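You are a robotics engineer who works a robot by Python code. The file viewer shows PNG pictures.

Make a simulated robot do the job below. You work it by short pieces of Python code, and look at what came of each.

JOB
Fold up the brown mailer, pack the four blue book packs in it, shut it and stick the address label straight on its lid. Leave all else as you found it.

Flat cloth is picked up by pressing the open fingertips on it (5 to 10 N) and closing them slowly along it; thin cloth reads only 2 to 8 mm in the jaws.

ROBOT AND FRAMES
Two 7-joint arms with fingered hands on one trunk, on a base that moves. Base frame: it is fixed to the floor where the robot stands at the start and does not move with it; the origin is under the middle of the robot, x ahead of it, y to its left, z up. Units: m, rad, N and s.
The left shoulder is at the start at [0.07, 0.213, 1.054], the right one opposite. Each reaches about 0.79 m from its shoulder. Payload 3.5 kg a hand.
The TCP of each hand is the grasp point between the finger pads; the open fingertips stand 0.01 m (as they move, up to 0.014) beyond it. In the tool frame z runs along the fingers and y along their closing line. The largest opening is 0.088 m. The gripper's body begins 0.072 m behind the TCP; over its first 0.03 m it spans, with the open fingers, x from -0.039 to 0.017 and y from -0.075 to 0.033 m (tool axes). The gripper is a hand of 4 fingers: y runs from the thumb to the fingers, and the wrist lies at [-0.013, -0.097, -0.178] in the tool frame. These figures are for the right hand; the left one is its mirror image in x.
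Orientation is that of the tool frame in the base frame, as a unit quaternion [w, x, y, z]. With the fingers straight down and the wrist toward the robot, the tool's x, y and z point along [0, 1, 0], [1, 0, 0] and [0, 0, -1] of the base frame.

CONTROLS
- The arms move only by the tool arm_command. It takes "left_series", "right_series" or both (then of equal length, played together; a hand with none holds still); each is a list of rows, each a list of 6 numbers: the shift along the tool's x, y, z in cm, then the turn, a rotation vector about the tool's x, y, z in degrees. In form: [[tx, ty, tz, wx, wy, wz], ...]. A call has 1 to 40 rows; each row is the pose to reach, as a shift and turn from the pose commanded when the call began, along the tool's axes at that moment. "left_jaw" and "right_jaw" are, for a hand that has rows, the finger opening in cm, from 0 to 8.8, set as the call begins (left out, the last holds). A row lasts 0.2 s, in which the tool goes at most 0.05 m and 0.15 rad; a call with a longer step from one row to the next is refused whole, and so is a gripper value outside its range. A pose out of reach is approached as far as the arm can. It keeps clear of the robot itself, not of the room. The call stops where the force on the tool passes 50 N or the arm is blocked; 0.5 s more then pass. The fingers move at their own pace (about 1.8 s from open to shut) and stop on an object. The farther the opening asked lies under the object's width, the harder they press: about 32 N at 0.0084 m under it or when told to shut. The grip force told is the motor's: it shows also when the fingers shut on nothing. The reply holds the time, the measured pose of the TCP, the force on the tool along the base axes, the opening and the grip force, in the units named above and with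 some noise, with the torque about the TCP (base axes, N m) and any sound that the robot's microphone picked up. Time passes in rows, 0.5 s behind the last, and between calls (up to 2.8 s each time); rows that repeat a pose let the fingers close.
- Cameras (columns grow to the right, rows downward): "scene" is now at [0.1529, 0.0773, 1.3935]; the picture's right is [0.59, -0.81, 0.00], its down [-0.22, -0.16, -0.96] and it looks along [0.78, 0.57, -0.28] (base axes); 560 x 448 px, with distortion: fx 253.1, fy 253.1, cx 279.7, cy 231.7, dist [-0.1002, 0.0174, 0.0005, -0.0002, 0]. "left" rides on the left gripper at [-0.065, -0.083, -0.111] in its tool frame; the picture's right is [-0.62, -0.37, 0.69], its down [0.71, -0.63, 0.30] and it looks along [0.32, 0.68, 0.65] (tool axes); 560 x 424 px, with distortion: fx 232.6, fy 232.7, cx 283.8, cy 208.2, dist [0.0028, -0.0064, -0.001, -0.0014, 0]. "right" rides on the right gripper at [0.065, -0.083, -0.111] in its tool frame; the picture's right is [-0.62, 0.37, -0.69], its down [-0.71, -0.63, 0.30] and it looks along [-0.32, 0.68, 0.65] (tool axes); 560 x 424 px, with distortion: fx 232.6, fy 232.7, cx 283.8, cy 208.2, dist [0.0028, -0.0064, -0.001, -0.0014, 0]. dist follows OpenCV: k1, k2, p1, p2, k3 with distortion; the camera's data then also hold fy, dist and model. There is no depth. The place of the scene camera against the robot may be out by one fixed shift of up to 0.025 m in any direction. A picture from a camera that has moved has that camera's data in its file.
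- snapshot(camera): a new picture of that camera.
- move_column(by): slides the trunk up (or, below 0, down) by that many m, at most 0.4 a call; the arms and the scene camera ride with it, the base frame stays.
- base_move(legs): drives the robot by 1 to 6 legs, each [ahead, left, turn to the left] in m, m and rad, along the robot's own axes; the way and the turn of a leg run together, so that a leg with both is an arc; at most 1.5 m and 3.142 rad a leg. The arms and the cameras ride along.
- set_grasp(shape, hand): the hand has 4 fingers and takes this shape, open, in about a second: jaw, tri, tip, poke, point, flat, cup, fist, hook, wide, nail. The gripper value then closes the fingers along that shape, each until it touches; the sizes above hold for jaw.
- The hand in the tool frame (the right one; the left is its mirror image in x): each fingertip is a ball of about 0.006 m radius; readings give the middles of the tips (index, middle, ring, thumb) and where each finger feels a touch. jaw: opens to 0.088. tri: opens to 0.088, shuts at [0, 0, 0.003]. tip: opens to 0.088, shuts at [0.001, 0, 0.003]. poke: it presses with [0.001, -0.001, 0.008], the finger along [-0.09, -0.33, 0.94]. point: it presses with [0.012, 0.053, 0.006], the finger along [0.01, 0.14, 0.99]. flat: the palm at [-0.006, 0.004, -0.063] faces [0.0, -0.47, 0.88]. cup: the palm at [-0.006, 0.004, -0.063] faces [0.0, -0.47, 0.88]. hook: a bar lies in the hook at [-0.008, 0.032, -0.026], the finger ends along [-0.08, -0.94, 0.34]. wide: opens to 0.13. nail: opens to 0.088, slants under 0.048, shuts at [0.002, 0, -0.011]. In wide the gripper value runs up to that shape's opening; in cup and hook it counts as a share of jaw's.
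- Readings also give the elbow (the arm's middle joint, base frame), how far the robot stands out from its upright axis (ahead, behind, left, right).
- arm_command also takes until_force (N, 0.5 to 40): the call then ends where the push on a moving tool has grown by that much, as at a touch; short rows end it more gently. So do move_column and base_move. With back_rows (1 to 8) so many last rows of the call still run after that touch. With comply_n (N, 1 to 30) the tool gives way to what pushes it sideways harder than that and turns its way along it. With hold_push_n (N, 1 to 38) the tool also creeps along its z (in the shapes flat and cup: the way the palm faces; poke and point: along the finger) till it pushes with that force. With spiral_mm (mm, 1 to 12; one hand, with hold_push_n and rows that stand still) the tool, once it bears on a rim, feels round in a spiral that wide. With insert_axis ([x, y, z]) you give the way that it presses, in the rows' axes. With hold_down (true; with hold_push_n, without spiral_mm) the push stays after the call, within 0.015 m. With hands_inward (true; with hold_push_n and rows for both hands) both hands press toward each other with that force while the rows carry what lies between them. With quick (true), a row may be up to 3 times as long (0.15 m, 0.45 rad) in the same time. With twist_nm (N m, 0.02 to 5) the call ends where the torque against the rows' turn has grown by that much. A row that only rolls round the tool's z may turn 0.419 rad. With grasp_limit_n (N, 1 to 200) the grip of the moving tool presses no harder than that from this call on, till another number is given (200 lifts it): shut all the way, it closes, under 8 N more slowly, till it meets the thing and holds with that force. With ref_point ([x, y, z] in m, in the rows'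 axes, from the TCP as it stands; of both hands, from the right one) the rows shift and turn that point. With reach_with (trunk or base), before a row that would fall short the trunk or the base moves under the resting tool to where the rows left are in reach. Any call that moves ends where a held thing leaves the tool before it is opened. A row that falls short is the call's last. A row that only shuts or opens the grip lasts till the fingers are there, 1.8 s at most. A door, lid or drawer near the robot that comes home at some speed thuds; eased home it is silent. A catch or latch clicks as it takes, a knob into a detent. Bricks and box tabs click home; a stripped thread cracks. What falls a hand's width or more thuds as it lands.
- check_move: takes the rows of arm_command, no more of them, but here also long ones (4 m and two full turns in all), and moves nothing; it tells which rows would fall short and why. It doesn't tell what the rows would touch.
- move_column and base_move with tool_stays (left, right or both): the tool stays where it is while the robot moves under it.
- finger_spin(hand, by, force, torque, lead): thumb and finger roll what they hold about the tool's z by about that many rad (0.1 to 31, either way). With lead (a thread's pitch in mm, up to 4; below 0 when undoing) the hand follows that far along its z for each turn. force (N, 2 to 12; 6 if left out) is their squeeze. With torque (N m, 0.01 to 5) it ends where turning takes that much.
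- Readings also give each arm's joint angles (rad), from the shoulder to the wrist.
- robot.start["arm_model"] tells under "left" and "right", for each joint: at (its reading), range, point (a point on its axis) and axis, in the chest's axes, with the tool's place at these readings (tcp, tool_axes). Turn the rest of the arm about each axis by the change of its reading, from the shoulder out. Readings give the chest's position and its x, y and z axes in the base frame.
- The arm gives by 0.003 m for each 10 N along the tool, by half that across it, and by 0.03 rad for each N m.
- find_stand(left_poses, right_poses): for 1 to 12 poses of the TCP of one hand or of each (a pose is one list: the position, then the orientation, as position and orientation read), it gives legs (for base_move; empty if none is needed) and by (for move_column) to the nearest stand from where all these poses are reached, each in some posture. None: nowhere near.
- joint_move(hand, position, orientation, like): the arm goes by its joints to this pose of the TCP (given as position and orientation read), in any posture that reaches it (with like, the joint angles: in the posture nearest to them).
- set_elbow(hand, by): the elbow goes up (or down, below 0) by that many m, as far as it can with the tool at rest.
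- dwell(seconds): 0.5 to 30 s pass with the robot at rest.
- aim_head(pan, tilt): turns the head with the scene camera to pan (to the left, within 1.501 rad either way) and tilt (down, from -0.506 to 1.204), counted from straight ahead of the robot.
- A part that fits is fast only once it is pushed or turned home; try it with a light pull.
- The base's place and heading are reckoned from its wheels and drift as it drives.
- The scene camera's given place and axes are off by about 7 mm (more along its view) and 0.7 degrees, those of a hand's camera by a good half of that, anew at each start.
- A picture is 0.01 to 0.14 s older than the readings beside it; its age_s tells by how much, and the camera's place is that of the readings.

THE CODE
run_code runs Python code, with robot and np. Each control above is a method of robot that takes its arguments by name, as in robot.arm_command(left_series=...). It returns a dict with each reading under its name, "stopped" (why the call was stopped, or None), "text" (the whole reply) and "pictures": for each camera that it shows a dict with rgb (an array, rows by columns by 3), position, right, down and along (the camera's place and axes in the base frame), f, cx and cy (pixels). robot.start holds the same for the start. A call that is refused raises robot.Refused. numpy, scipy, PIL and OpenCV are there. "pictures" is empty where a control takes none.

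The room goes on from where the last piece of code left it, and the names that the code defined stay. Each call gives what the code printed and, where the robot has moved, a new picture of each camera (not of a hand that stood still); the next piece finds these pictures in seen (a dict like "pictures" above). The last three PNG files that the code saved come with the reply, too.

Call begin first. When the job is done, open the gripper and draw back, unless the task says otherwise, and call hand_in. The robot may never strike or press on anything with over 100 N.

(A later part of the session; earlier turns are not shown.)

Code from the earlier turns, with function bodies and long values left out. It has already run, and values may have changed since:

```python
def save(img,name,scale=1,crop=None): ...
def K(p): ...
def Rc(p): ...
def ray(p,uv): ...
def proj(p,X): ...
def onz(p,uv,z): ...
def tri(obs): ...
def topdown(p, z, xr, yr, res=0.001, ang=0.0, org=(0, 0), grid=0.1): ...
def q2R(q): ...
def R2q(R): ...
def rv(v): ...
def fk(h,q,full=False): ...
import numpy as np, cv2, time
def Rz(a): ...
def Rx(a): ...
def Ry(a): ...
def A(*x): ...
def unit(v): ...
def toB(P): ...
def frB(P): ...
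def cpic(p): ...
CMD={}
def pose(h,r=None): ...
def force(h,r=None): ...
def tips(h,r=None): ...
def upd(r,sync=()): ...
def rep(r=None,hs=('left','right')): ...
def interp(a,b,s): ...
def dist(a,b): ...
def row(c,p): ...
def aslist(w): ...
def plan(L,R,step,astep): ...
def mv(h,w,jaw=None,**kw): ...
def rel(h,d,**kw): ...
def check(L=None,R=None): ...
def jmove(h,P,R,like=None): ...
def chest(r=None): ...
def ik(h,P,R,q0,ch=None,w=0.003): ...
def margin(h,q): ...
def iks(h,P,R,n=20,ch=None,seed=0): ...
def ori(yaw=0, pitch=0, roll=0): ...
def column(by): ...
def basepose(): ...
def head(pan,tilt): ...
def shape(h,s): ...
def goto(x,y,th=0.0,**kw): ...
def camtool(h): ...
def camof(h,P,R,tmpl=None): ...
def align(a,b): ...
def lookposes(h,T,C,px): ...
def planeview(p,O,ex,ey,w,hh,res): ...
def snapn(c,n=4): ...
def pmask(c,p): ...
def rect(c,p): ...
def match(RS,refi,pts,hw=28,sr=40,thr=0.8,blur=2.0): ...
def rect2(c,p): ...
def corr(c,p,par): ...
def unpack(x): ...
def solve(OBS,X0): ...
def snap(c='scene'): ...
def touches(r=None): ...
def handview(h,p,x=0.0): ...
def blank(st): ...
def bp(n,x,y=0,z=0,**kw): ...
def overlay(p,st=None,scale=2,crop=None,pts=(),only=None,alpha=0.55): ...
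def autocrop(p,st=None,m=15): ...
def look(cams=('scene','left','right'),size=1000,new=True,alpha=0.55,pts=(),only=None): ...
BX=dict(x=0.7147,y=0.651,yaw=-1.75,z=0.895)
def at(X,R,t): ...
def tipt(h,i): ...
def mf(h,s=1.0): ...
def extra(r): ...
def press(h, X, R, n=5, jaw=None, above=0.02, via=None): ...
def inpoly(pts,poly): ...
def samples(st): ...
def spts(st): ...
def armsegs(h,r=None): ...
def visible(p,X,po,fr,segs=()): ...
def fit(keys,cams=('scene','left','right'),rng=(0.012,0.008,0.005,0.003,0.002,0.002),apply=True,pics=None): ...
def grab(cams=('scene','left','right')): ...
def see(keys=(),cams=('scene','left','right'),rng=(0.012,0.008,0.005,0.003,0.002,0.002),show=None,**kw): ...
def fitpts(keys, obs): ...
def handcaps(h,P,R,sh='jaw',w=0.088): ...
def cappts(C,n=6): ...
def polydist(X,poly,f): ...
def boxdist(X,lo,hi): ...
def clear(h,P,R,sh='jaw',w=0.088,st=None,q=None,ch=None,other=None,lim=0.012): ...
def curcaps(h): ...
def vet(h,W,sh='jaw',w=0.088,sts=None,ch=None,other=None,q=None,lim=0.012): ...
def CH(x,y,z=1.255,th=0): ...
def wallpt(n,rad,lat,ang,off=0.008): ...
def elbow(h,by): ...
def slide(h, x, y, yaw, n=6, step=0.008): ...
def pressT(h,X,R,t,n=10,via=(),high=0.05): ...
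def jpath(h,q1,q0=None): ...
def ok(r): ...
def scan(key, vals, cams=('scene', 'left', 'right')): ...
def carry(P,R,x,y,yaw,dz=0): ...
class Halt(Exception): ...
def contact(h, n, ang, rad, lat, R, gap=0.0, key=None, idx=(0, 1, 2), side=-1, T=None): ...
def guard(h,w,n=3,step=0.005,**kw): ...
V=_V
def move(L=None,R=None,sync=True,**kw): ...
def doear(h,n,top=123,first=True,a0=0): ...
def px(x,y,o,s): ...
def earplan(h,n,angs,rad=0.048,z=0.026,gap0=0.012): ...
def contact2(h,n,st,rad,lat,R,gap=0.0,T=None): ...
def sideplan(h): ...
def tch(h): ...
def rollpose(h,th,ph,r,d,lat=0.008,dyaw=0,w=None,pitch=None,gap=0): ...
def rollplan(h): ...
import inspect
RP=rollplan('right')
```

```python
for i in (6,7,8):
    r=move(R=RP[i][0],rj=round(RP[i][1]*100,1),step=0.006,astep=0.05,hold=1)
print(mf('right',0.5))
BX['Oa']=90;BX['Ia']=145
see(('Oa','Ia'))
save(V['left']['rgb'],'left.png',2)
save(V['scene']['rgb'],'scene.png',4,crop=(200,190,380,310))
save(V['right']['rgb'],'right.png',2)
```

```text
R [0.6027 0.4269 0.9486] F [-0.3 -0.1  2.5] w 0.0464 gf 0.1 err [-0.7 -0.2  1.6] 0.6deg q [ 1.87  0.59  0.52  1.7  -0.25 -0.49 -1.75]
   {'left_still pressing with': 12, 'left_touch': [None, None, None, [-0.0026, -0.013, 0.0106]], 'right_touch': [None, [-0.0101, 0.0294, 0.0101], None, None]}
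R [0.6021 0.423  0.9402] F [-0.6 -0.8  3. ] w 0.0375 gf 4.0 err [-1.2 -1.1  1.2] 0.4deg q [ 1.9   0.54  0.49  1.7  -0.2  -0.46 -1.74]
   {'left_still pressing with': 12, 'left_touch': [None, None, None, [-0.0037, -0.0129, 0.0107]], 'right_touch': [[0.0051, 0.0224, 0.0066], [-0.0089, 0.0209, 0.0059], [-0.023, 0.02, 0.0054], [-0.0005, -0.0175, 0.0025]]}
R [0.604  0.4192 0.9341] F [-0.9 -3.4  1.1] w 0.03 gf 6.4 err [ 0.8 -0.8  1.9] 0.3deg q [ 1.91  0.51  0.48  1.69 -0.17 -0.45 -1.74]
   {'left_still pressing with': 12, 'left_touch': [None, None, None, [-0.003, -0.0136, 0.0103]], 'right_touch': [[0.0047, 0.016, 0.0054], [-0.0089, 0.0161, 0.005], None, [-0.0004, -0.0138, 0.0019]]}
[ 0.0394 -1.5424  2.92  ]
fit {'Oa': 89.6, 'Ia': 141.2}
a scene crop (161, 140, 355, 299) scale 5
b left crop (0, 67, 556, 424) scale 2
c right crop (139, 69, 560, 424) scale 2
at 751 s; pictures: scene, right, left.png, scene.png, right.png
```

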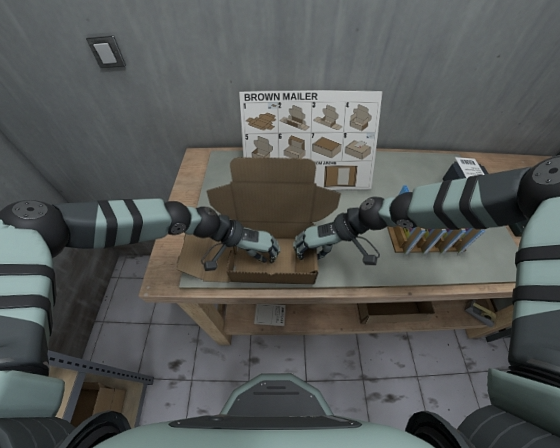

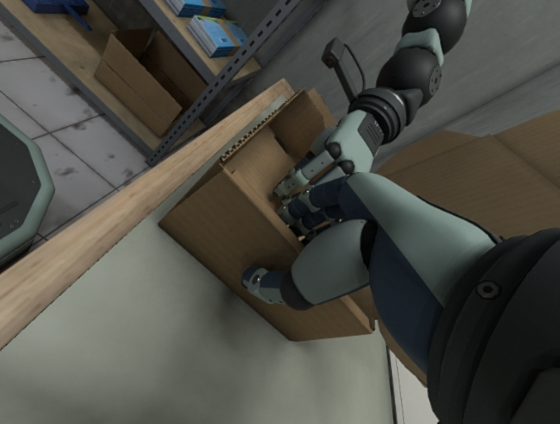

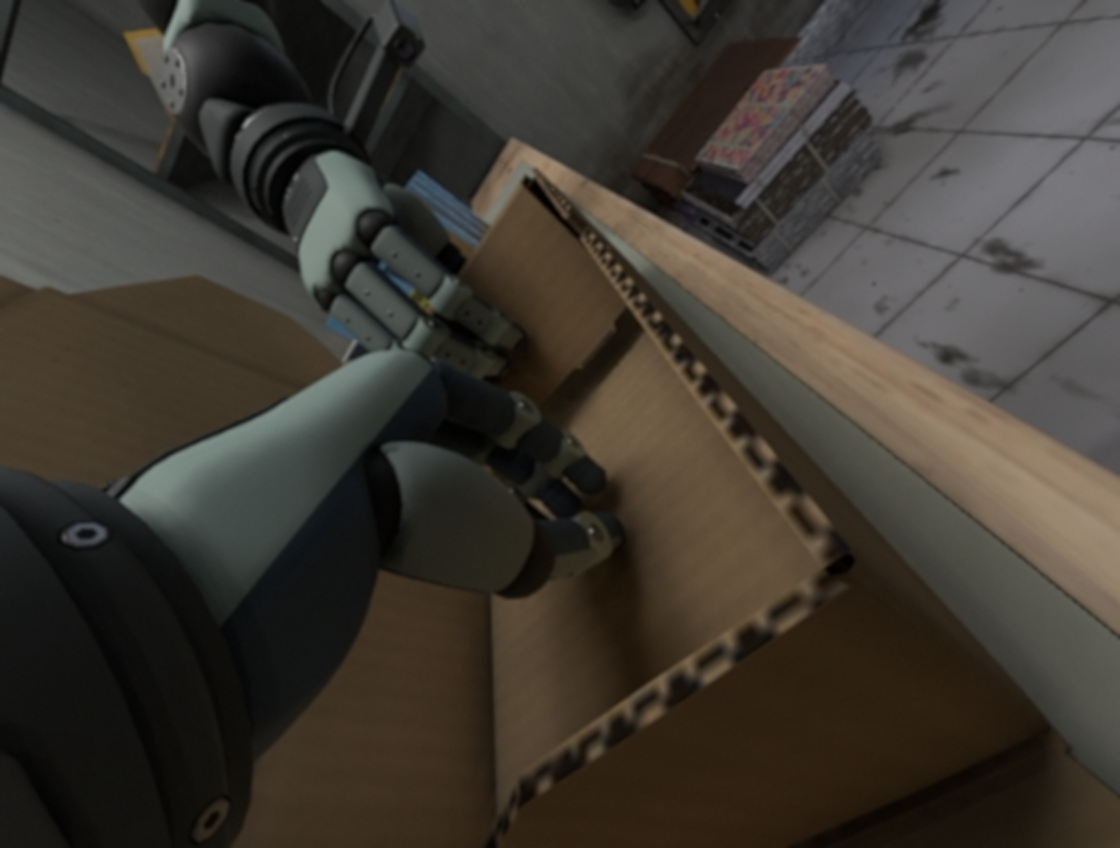

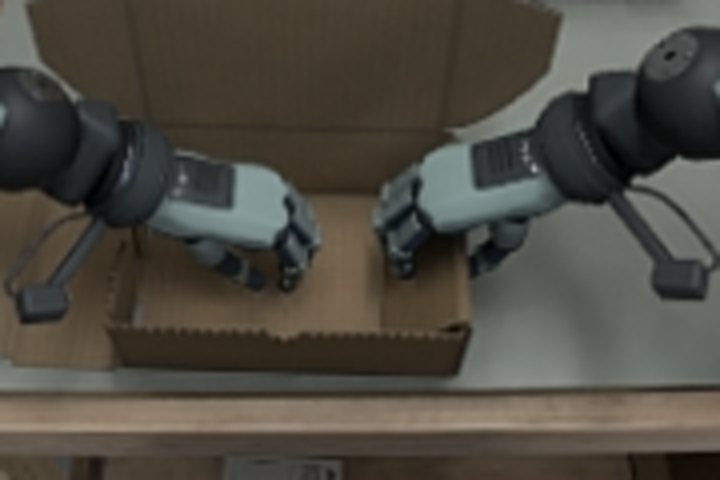

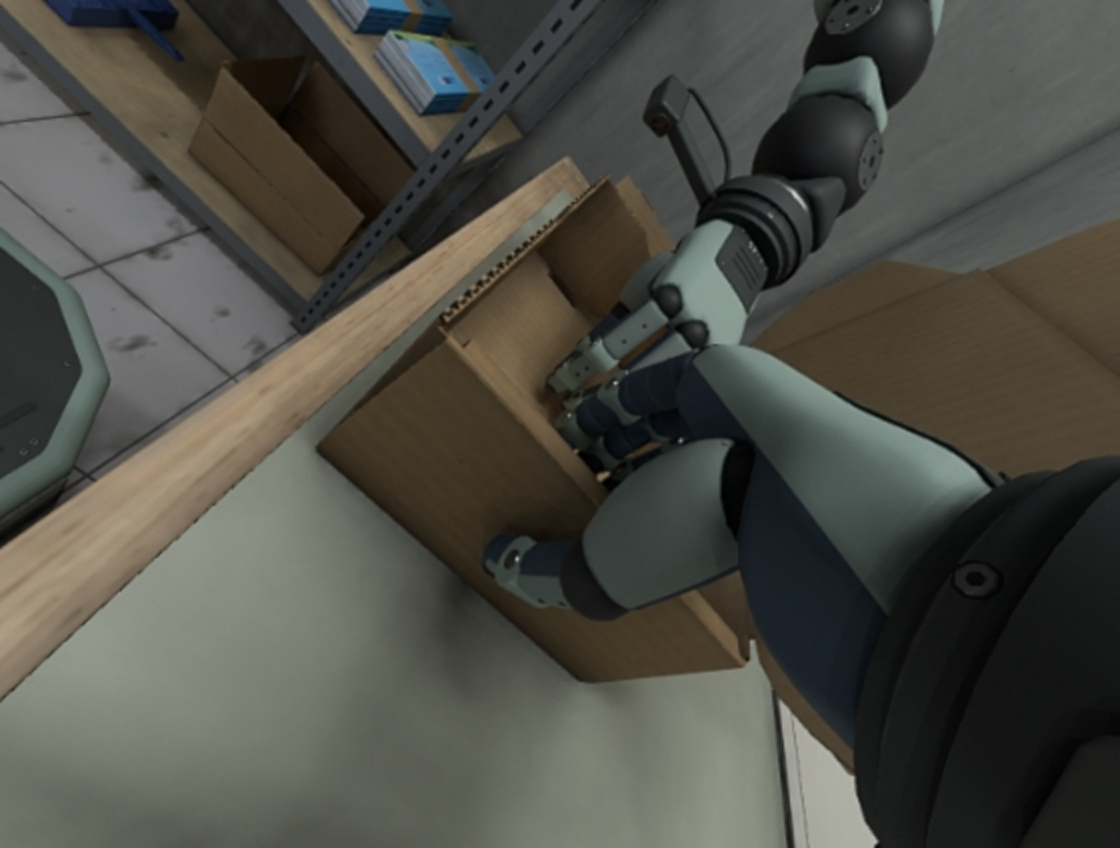

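```python
for i in (9,10):
    r=move(R=RP[i][0],rj=round(RP[i][1]*100,1),step=0.004,astep=0.05,hold=2)
    print(r['text'][-600:])
print(mf('right',0.5))
BX['Oa']=90;BX['Ia']=168
see(('Oa','Ia'))
save(V['left']['rgb'],'left.png',2)
save(V['scene']['rgb'],'scene.png',4,crop=(200,190,380,310))
save(V['right']['rgb'],'right.png',2)
```

```text
R [0.6029 0.4146 0.9316] F [-0.4 -1.9  4.5] w 0.0228 gf 6.6 err [-0.1 -1.6  4.4] 0.4deg q [ 1.91  0.51  0.47  1.69 -0.16 -0.44 -1.74]
   {'left_still pressing with': 12, 'left_touch': [None, None, None, [-0.0034, -0.0129, 0.0099]], 'right_touch': [[0.0051, 0.0118, 0.0043], [-0.0091, 0.0117, 0.0043], None, [0.0002, -0.0102, 0.0025]]}
7, -0.0001], [0.0005, -0.0138, 0.0006]]
right_touch: [[0.0051, 0.0118, 0.0043], [-0.0091, 0.0117, 0.0043], -, [0.0002, -0.0102, 0.0025]]
right_joint angles: [1.908, 0.506, 0.471, 1.688, -0.164, -0.443, -1.738]
right_elbow: [0.3484, 0.3453, 1.3152]
right joints allow a turn about the tool's z of: [5.411, -2.094]
trunk travel left (down, up): [-0.815, 0.025]
robot x, y, heading: [-0.0919, 0.5216, 0.436]
stands out: [0.53, 0.265, 0.421, 0.42]
chest position: [-0.0922, 0.5235, 1.2525]
chest axes: [[0.9075, 0.42, -0.0016], [-0.42, 0.9075, 0.0002], [0.0015, 0.0004, 1.0]]
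head pan, tilt: [0.0, 0.948]
R [0.6035 0.4132 0.9303] F [-1.2  1.7  5.3] w 0.0223 gf 10.1 err [0.6 0.6 5.8] 0.7deg q [ 1.92  0.5   0.46  1.7  -0.16 -0.43 -1.74]
   {'left_still pressing with': 12, 'left_touch': [None, None, None, [-0.003, -0.0115, 0.01]], 'right_touch': [[0.0048, 0.012, 0.0049], [-0.0093, 0.0114, 0.0036], None, [0.0004, -0.0091, 0.0025]]}
0.0001], [-0.0001, -0.0128, 0.0013]]
right_touch: [[0.0048, 0.012, 0.0049], [-0.0093, 0.0114, 0.0036], -, [0.0004, -0.0091, 0.0025]]
right_joint angles: [1.916, 0.497, 0.464, 1.695, -0.155, -0.431, -1.738]
right_elbow: [0.3508, 0.3518, 1.3161]
right joints allow a turn about the tool's z of: [5.411, -2.094]
trunk travel left (down, up): [-0.815, 0.025]
robot x, y, heading: [-0.092, 0.5217, 0.436]
stands out: [0.53, 0.265, 0.422, 0.417]
chest position: [-0.0918, 0.5235, 1.252]
chest axes: [[0.9075, 0.4201, -0.0016], [-0.4201, 0.9075, -0.0002], [0.0014, 0.0009, 1.0]]
head pan, tilt: [0.0, 0.948]
[-0.4198  0.8482  6.2   ]
fit {'Oa': 95.6, 'Ia': 159.0}
a scene crop (161, 140, 355, 299) scale 5
b left crop (0, 67, 555, 424) scale 2
c right crop (149, 62, 560, 424) scale 2
at 754 s; pictures: scene, right, left.png, scene.png, right.png
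```

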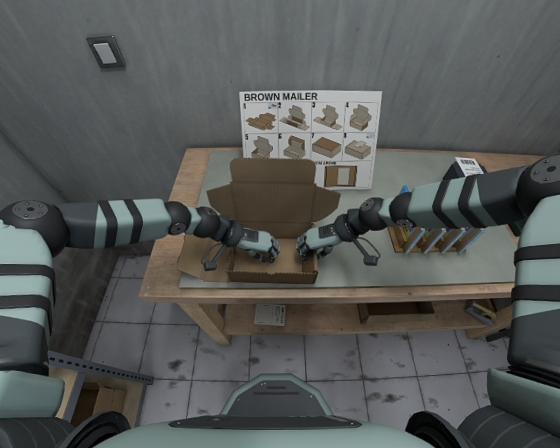

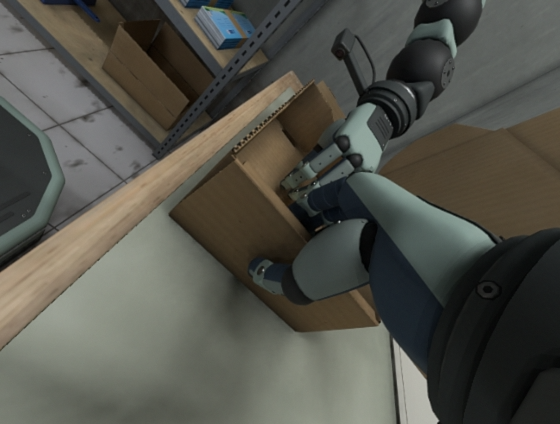

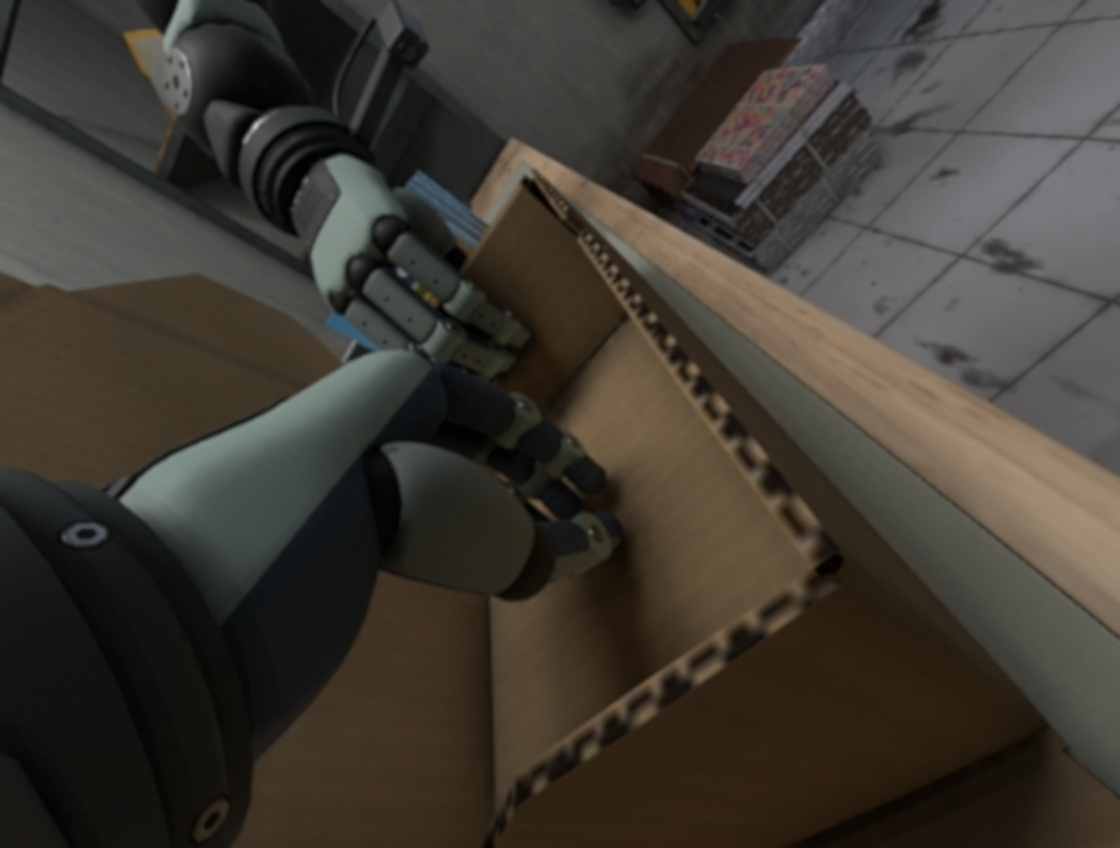

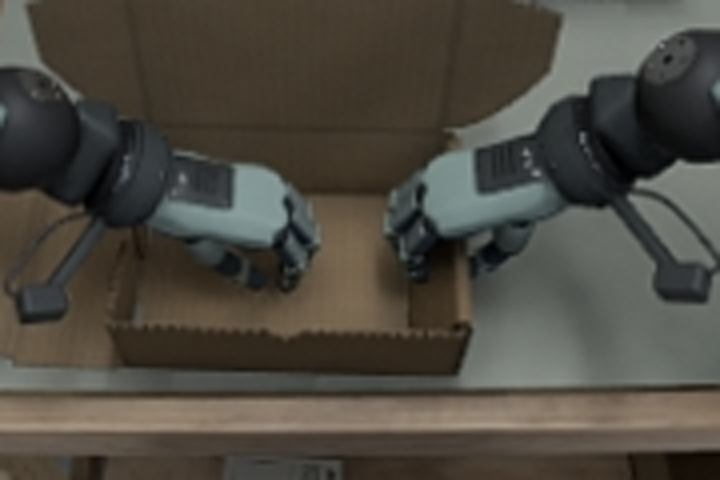

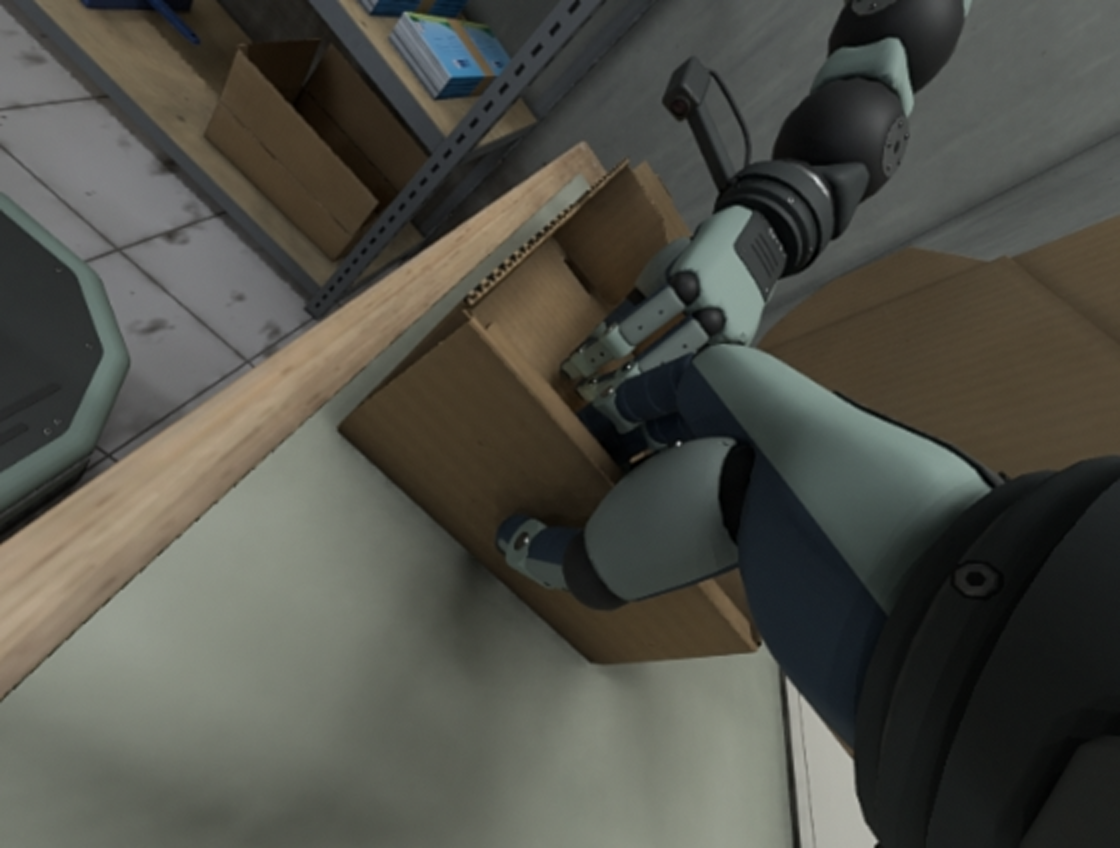

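```python
P,R=CMD['right']
r=move(R=(P+A(0,-0.001,0.006),R),step=0.003,hold=2,sync=False)
r=move(R=CMD['right'],rj=0.0,hold=5,grasp_limit_n=18,sync=False)
print([ (k,v) for k,v in r.items() if 'sound' in k or 'heard' in k])
print(r['text'][:400])
print(mf('right',0.5))
grab()
save(V['left']['rgb'],'left.png',2)
save(V['scene']['rgb'],'scene.png',4,crop=(200,190,380,310))
```

```text
R [0.6028 0.4133 0.9308] F [0.9 3.5 0.6] w 0.0214 gf 9.9 err [-0.   1.7  0.3] 0.6deg q [ 1.92  0.5   0.46  1.7  -0.15 -0.43 -1.74]
   {'left_still pressing with': 12, 'left_touch': [None, None, None, [-0.0031, -0.0129, 0.0101]], 'right_touch': [[0.0054, 0.0131, 0.0037], [-0.0085, 0.0134, 0.0042], None, [0.0002, -0.0073, 0.0021]]}
R [0.603  0.4132 0.9313] F [1.1 3.5 0.4] w 0.0183 gf 17.2 err [0.1 1.6 0.8] 0.6deg q [ 1.93  0.5   0.46  1.7  -0.15 -0.43 -1.74]
   {'left_still pressing with': 12, 'left_touch': [None, None, None, [-0.003, -0.0125, 0.0109]], 'right_touch': [[0.0062, 0.0118, 0.0042], [-0.0092, 0.0117, 0.004], [-0.0235, 0.0116, -0.0001], [-0.0002, -0.0074, 0.0016]]}
[]
t: 756.7
left_position: [0.3294, 0.7366, 0.9081]
left_orientation: [0.12, 0.969, 0.215, 0.031]
left_wrist_force: [0.0, 0.1, 12.1]
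left_mean force: [-0.93, 0.39, 11.94]
left_still pressing with: 12
left_wrist_torque: [0.08, 0.05, -0.02]
left_grip_width: 0.0096
left_grip_force: 0.0
left_shape: jaw
left_fingertips: [[-0.0047, 0.0104, 0.0031], [0.0091, 0.0093, 0.0044], [0.0232, 0.0091, 0.0002], [-0.00
[1.0875 5.0561 0.11  ]
at 757 s; pictures: scene, right, left.png, scene.png
```

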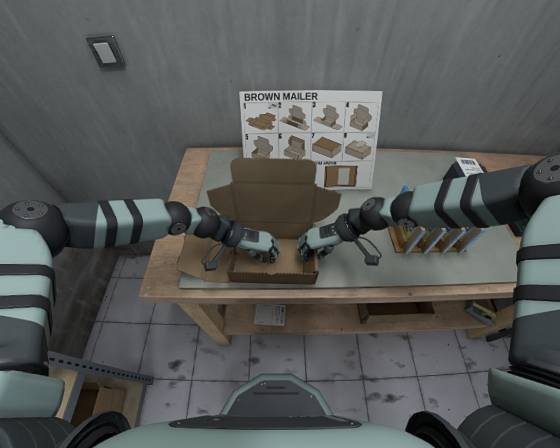

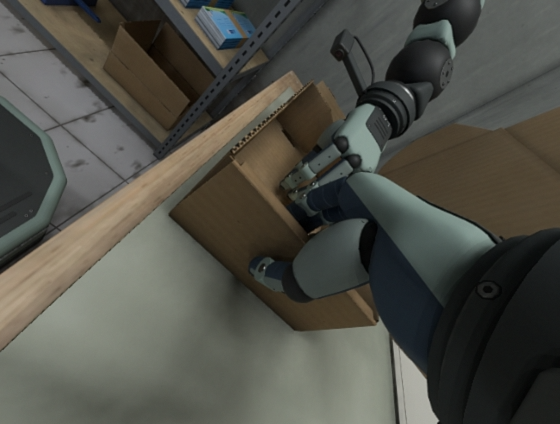

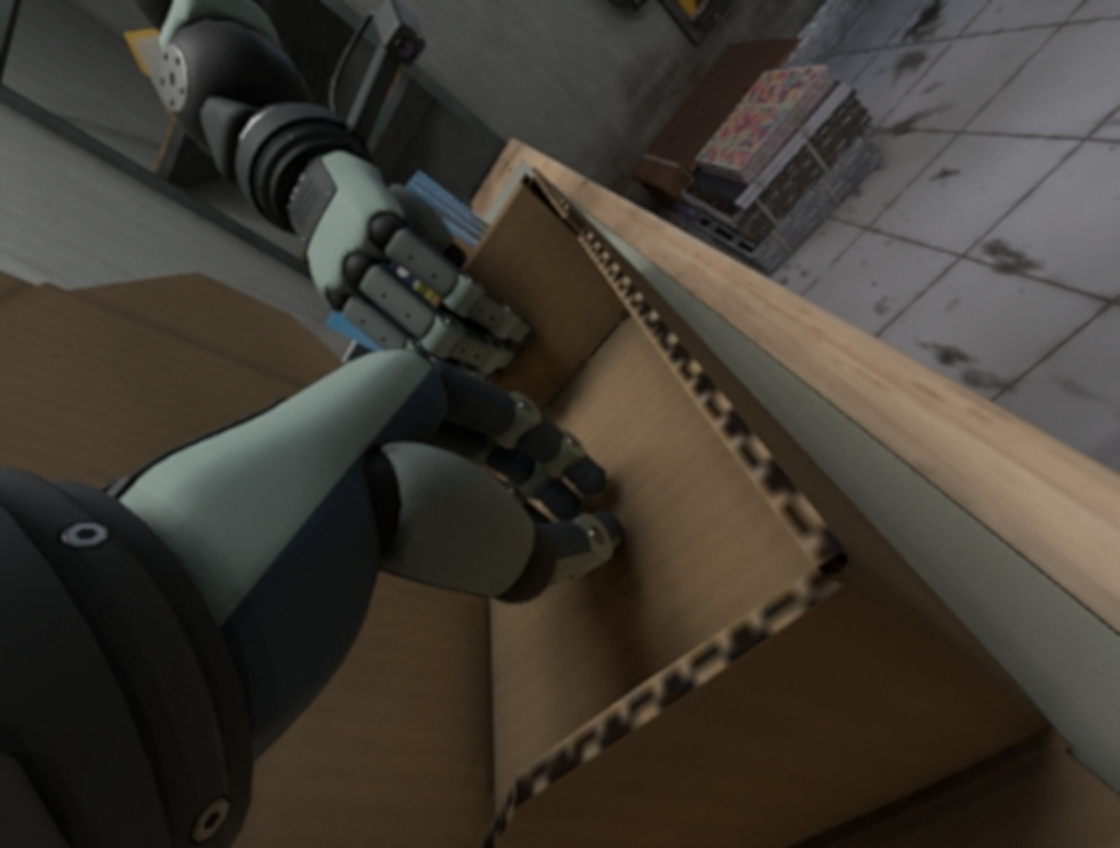

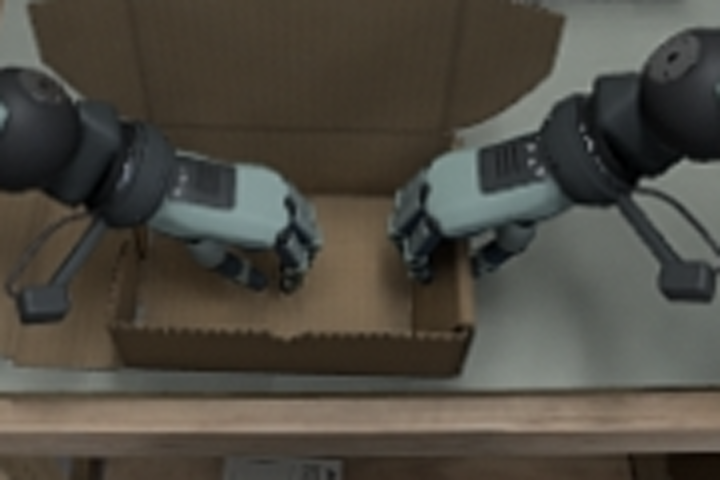

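```python
save(V['left']['rgb'],'left.png',8,crop=(240,70,360,220))
pl=V['left']
def tofl(X):
    d=np.array(X)-A(BX['x'],BX['y'],BX['z']); return Rz(-BX['yaw'])@d if np.allclose(Rz(90)@A(1,0,0),A(0,1,0)) else Rz(-np.radians(BX['yaw']))@d
for uv in [(290,172.5),(306,152.5),(275,200),(314,157.5),(295,177)]:
    X=onz(pl,uv,0.8965); print(uv,np.round(X,4),np.round(tofl(X),4))
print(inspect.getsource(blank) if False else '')
print(tips('right'))
for k in ('Oa','Ia'):
    print(k,[np.round(tofl(bp(k,x,0,0,Oa=90,Ia=180)),4) for x in (0,0.068)])
```

```text
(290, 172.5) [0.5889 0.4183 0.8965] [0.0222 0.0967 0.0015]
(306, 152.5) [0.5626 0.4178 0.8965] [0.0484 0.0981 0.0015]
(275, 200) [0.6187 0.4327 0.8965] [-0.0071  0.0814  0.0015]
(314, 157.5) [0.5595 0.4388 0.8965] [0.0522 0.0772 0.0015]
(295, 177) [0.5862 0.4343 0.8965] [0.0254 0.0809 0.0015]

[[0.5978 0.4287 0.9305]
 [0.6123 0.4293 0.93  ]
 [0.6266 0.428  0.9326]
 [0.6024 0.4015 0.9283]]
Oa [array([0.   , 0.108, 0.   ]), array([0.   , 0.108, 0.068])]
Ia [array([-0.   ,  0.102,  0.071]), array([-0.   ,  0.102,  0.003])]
at 757 s; pictures: left.png
```

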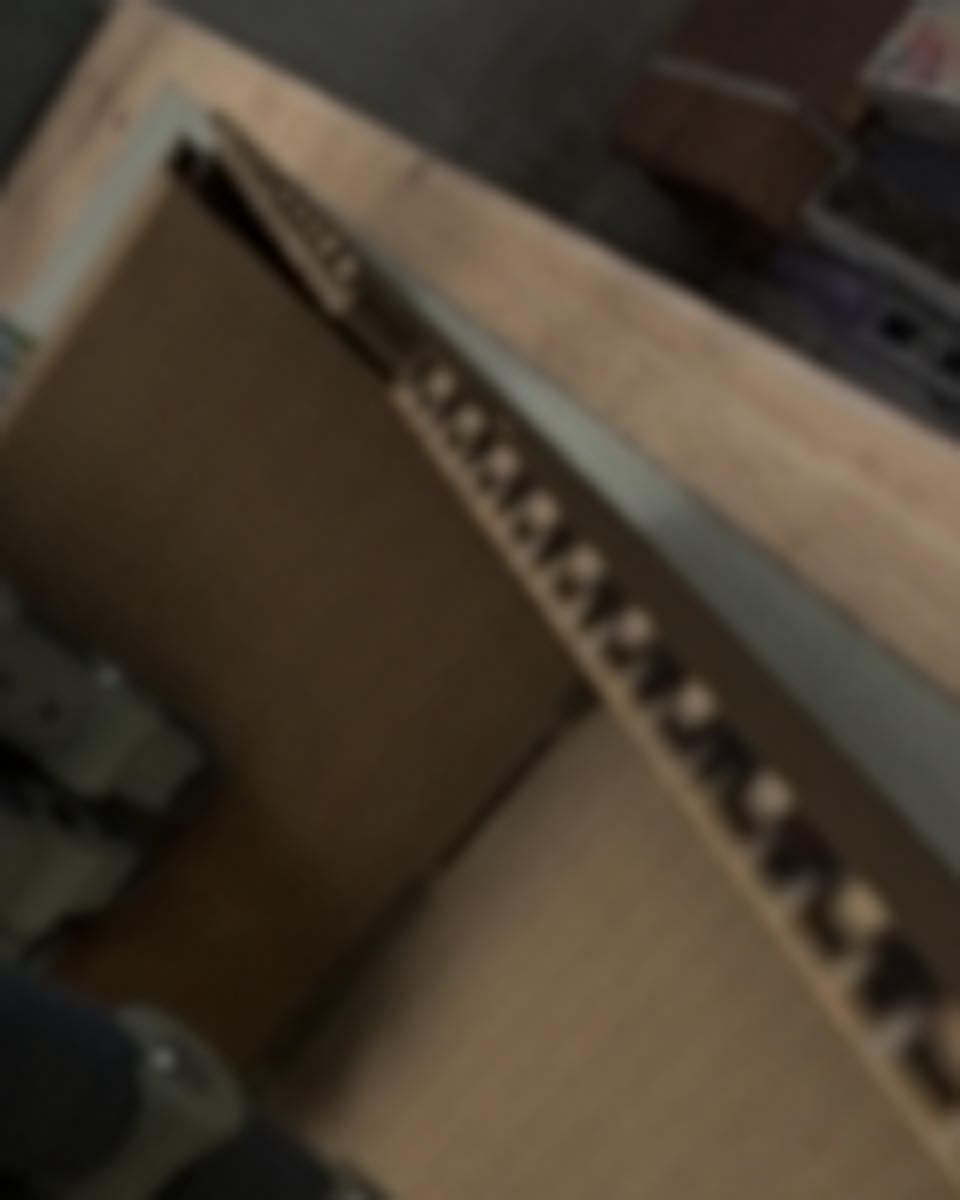

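```python
def snd(r):
    t=r['text']; return [l for l in t.split('\n') if any(w in l.lower() for w in ('sound','click','heard','thud','crack','micro'))]
r=move(R=CMD['right'],rj=0.0,hold=5,grasp_limit_n=26,sync=False)
print(snd(r))
print(mf('right',0.5))
grab()
save(V['left']['rgb'],'left.png',8,crop=(240,70,360,220))
save(V['scene']['rgb'],'scene.png',4,crop=(200,190,380,310))
```

```text
R [0.6035 0.4112 0.9319] F [1.8 1.3 0.1] w 0.0129 gf 25.7 err [ 0.6 -0.4  1.4] 0.6deg q [ 1.93  0.5   0.46  1.7  -0.15 -0.44 -1.74]
   {'left_still pressing with': 12, 'left_touch': [None, None, None, [-0.0033, -0.0121, 0.0093]], 'right_touch': [[0.0087, 0.0088, 0.0032], [-0.0093, 0.0089, 0.0028], [-0.0212, 0.0079, -0.0004], [0.0012, -0.0076, 0.0013]]}
[]
[1.9445 1.11   0.26  ]
at 759 s; pictures: scene, right, left.png, scene.png
```

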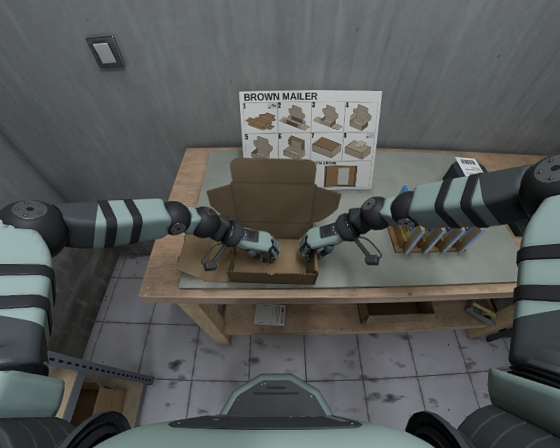

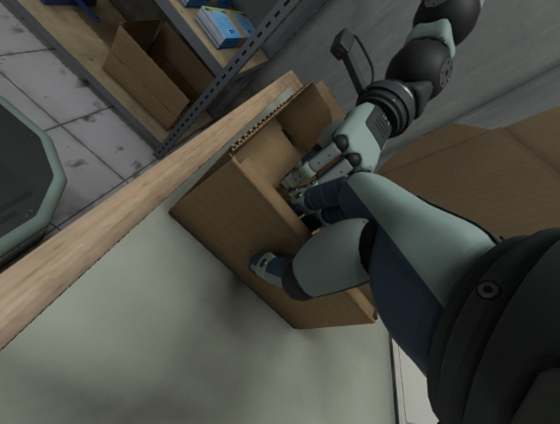

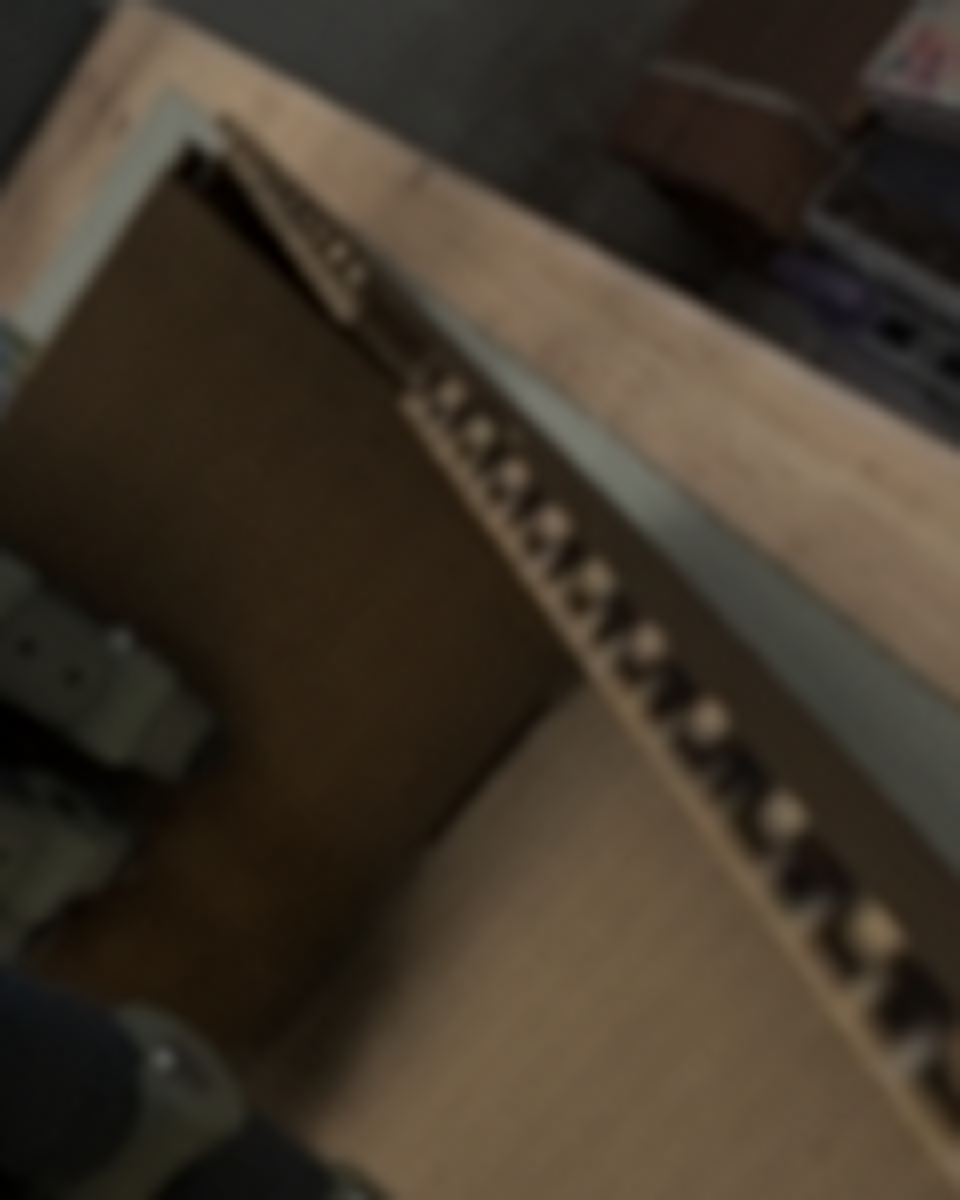

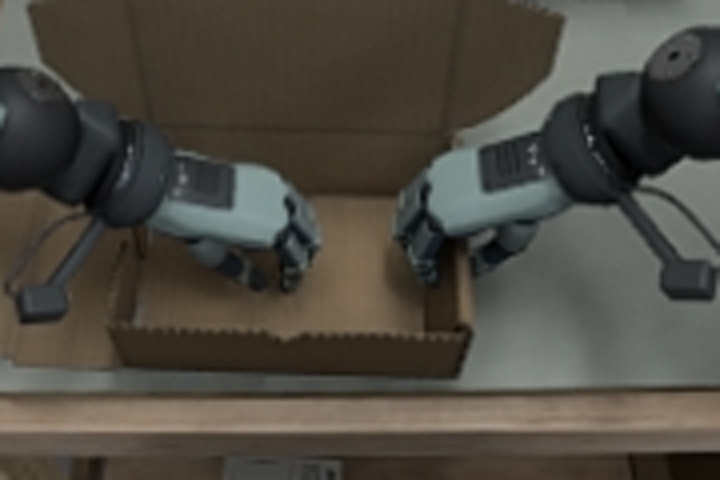

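```python
pl=V['left']
for uv in [(311,155),(295,174)]:
    X=onz(pl,uv,0.8965); print(uv,np.round(tofl(X),4))
P,R=CMD['right']
r=move(R=(P+A(0.0005,-0.002,0.0005),R),rj=0.0,hold=5,grasp_limit_n=200,sync=False)
print(snd(r))
print(mf('right',0.5))
grab()
save(V['left']['rgb'],'left.png',8,crop=(240,70,360,220))
save(V['scene']['rgb'],'scene.png',4,crop=(200,190,380,310))
```

```text
(311, 155) [0.0505 0.0882 0.0015]
(295, 174) [0.0258 0.088  0.0015]
R [0.6027 0.4086 0.9321] F [-1.4 -0.6 -0.4] w 0.0092 gf 31.7 err [-0.6 -1.   1.1] 0.6deg q [ 1.93  0.5   0.46  1.7  -0.15 -0.44 -1.74]
   {'left_still pressing with': 12, 'left_touch': [None, None, None, [-0.0024, -0.0133, 0.0102]], 'right_touch': [[0.0041, 0.0058, 0.002], [-0.0097, 0.0059, 0.0009], [-0.0237, 0.0052, -0.0021], [0.001, -0.0043, 0.001]]}
[]
[-1.9827 -0.8381  0.14  ]
at 761 s; pictures: scene, right, left.png, scene.png
```

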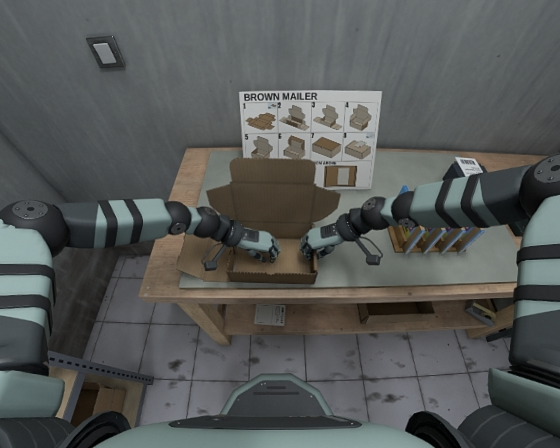

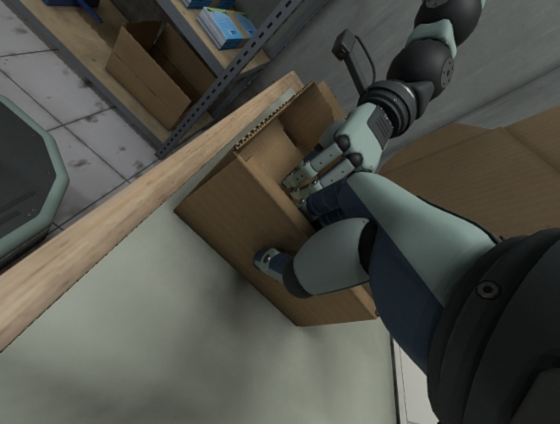

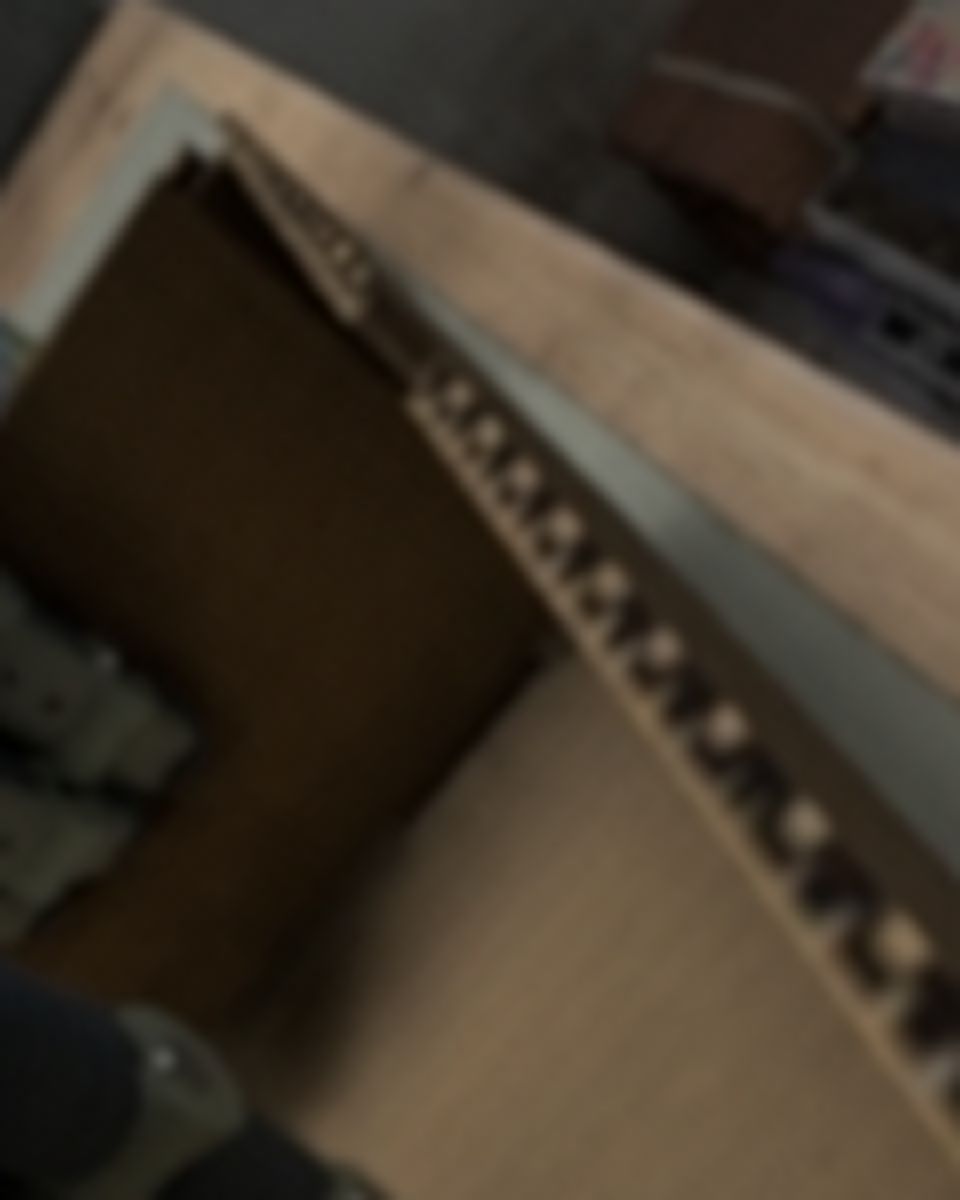

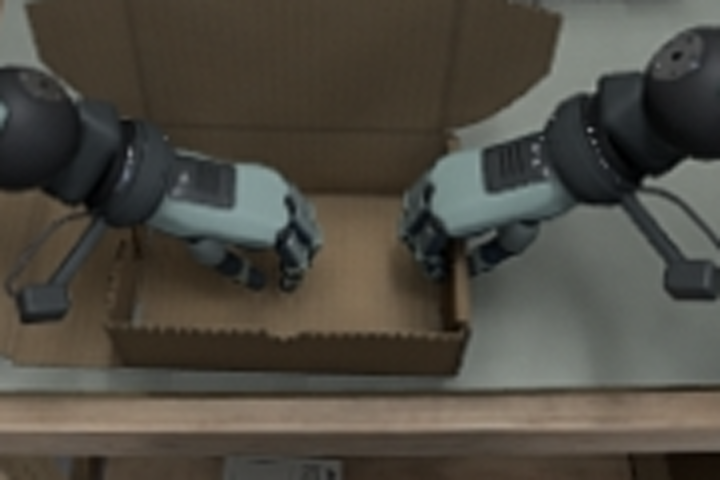

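```python
print(r['text'])
pl=V['left']
for uv in [(308,152),(292,171.5),(279,188)]:
    X=onz(pl,uv,0.8965); print(uv,np.round(tofl(X),4))
print(np.round([tofl(x) for x in tips('right')],4))
see(('Oa','Ia'))
```

```text
t: 760.5
left_position: [0.3294, 0.738, 0.908]
left_orientation: [0.121, 0.969, 0.214, 0.03]
left_wrist_force: [-1.4, -1.7, 11.8]
left_mean force: [-0.45, -0.84, 11.86]
left_still pressing with: 12
left_wrist_torque: [0.08, 0.08, 0.01]
left_grip_width: 0.0094
left_grip_force: 0.1
left_shape: jaw
left_fingertips: [[-0.0047, 0.0104, 0.0031], [0.0091, 0.0093, 0.0044], [0.0232, 0.0091, 0.0002], [0.0, -0.0108, 0.0022]]
left_touch: [-, -, -, [-0.0024, -0.0133, 0.0102]]
left_joint angles: [1.545, 0.543, 1.002, 1.56, 0.175, -0.401, -1.955]
left_elbow: [0.0677, 0.9755, 1.231]
right_position: [0.3725, 0.6257, 0.9321]
right_orientation: [-0.014, -0.201, 0.978, 0.056]
right_wrist_force: [-1.0, -1.1, -0.4]
right_mean force: [-1.22, -0.75, 0.11]
right_wrist_torque: [-0.04, 0.03, 0.04]
right_grip_width: 0.0092
right_grip_force: 31.7
right_shape: jaw
right_fingertips: [[0.0042, 0.0089, 0.0025], [-0.0095, 0.0092, 0.0019], [-0.0231, 0.0103, -0.0012], [0.001, -0.0064, 0.0007]]
right_touch: [[0.0041, 0.0058, 0.002], [-0.0097, 0.0059, 0.0009], [-0.0237, 0.0052, -0.0021], [0.001, -0.0043, 0.001]]
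right_joint angles: [1.929, 0.504, 0.456, 1.7, -0.152, -0.442, -1.74]
right_elbow: [0.3481, 0.3476, 1.3192]
right joints allow a turn about the tool's z of: [5.411, -2.094]
trunk travel left (down, up): [-0.815, 0.025]
robot x, y, heading: [-0.092, 0.5216, 0.436]
stands out: [0.531, 0.265, 0.421, 0.42]
chest position: [-0.0911, 0.5238, 1.2522]
chest axes: [[0.9076, 0.4199, -0.0022], [-0.4199, 0.9076, 0.0005], [0.0022, 0.0005, 1.0]]
head pan, tilt: [0.0, 0.948]
(308, 152) [0.0497 0.0967 0.0015]
(292, 171.5) [0.0241 0.0961 0.0015]
(279, 188) [0.0016 0.0945 0.0015]
[[ 0.0122  0.0968  0.0356]
 [-0.0015  0.0965  0.0362]
 [-0.0151  0.0958  0.0394]
 [ 0.009   0.1122  0.0357]]
fit {'Oa': 89.9, 'Ia': 158.1}
a scene crop (161, 140, 355, 299) scale 5
b left crop (0, 66, 560, 424) scale 2
c right crop (155, 62, 560, 424) scale 2
at 761 s; pictures: a.png, b.png, c.png
```

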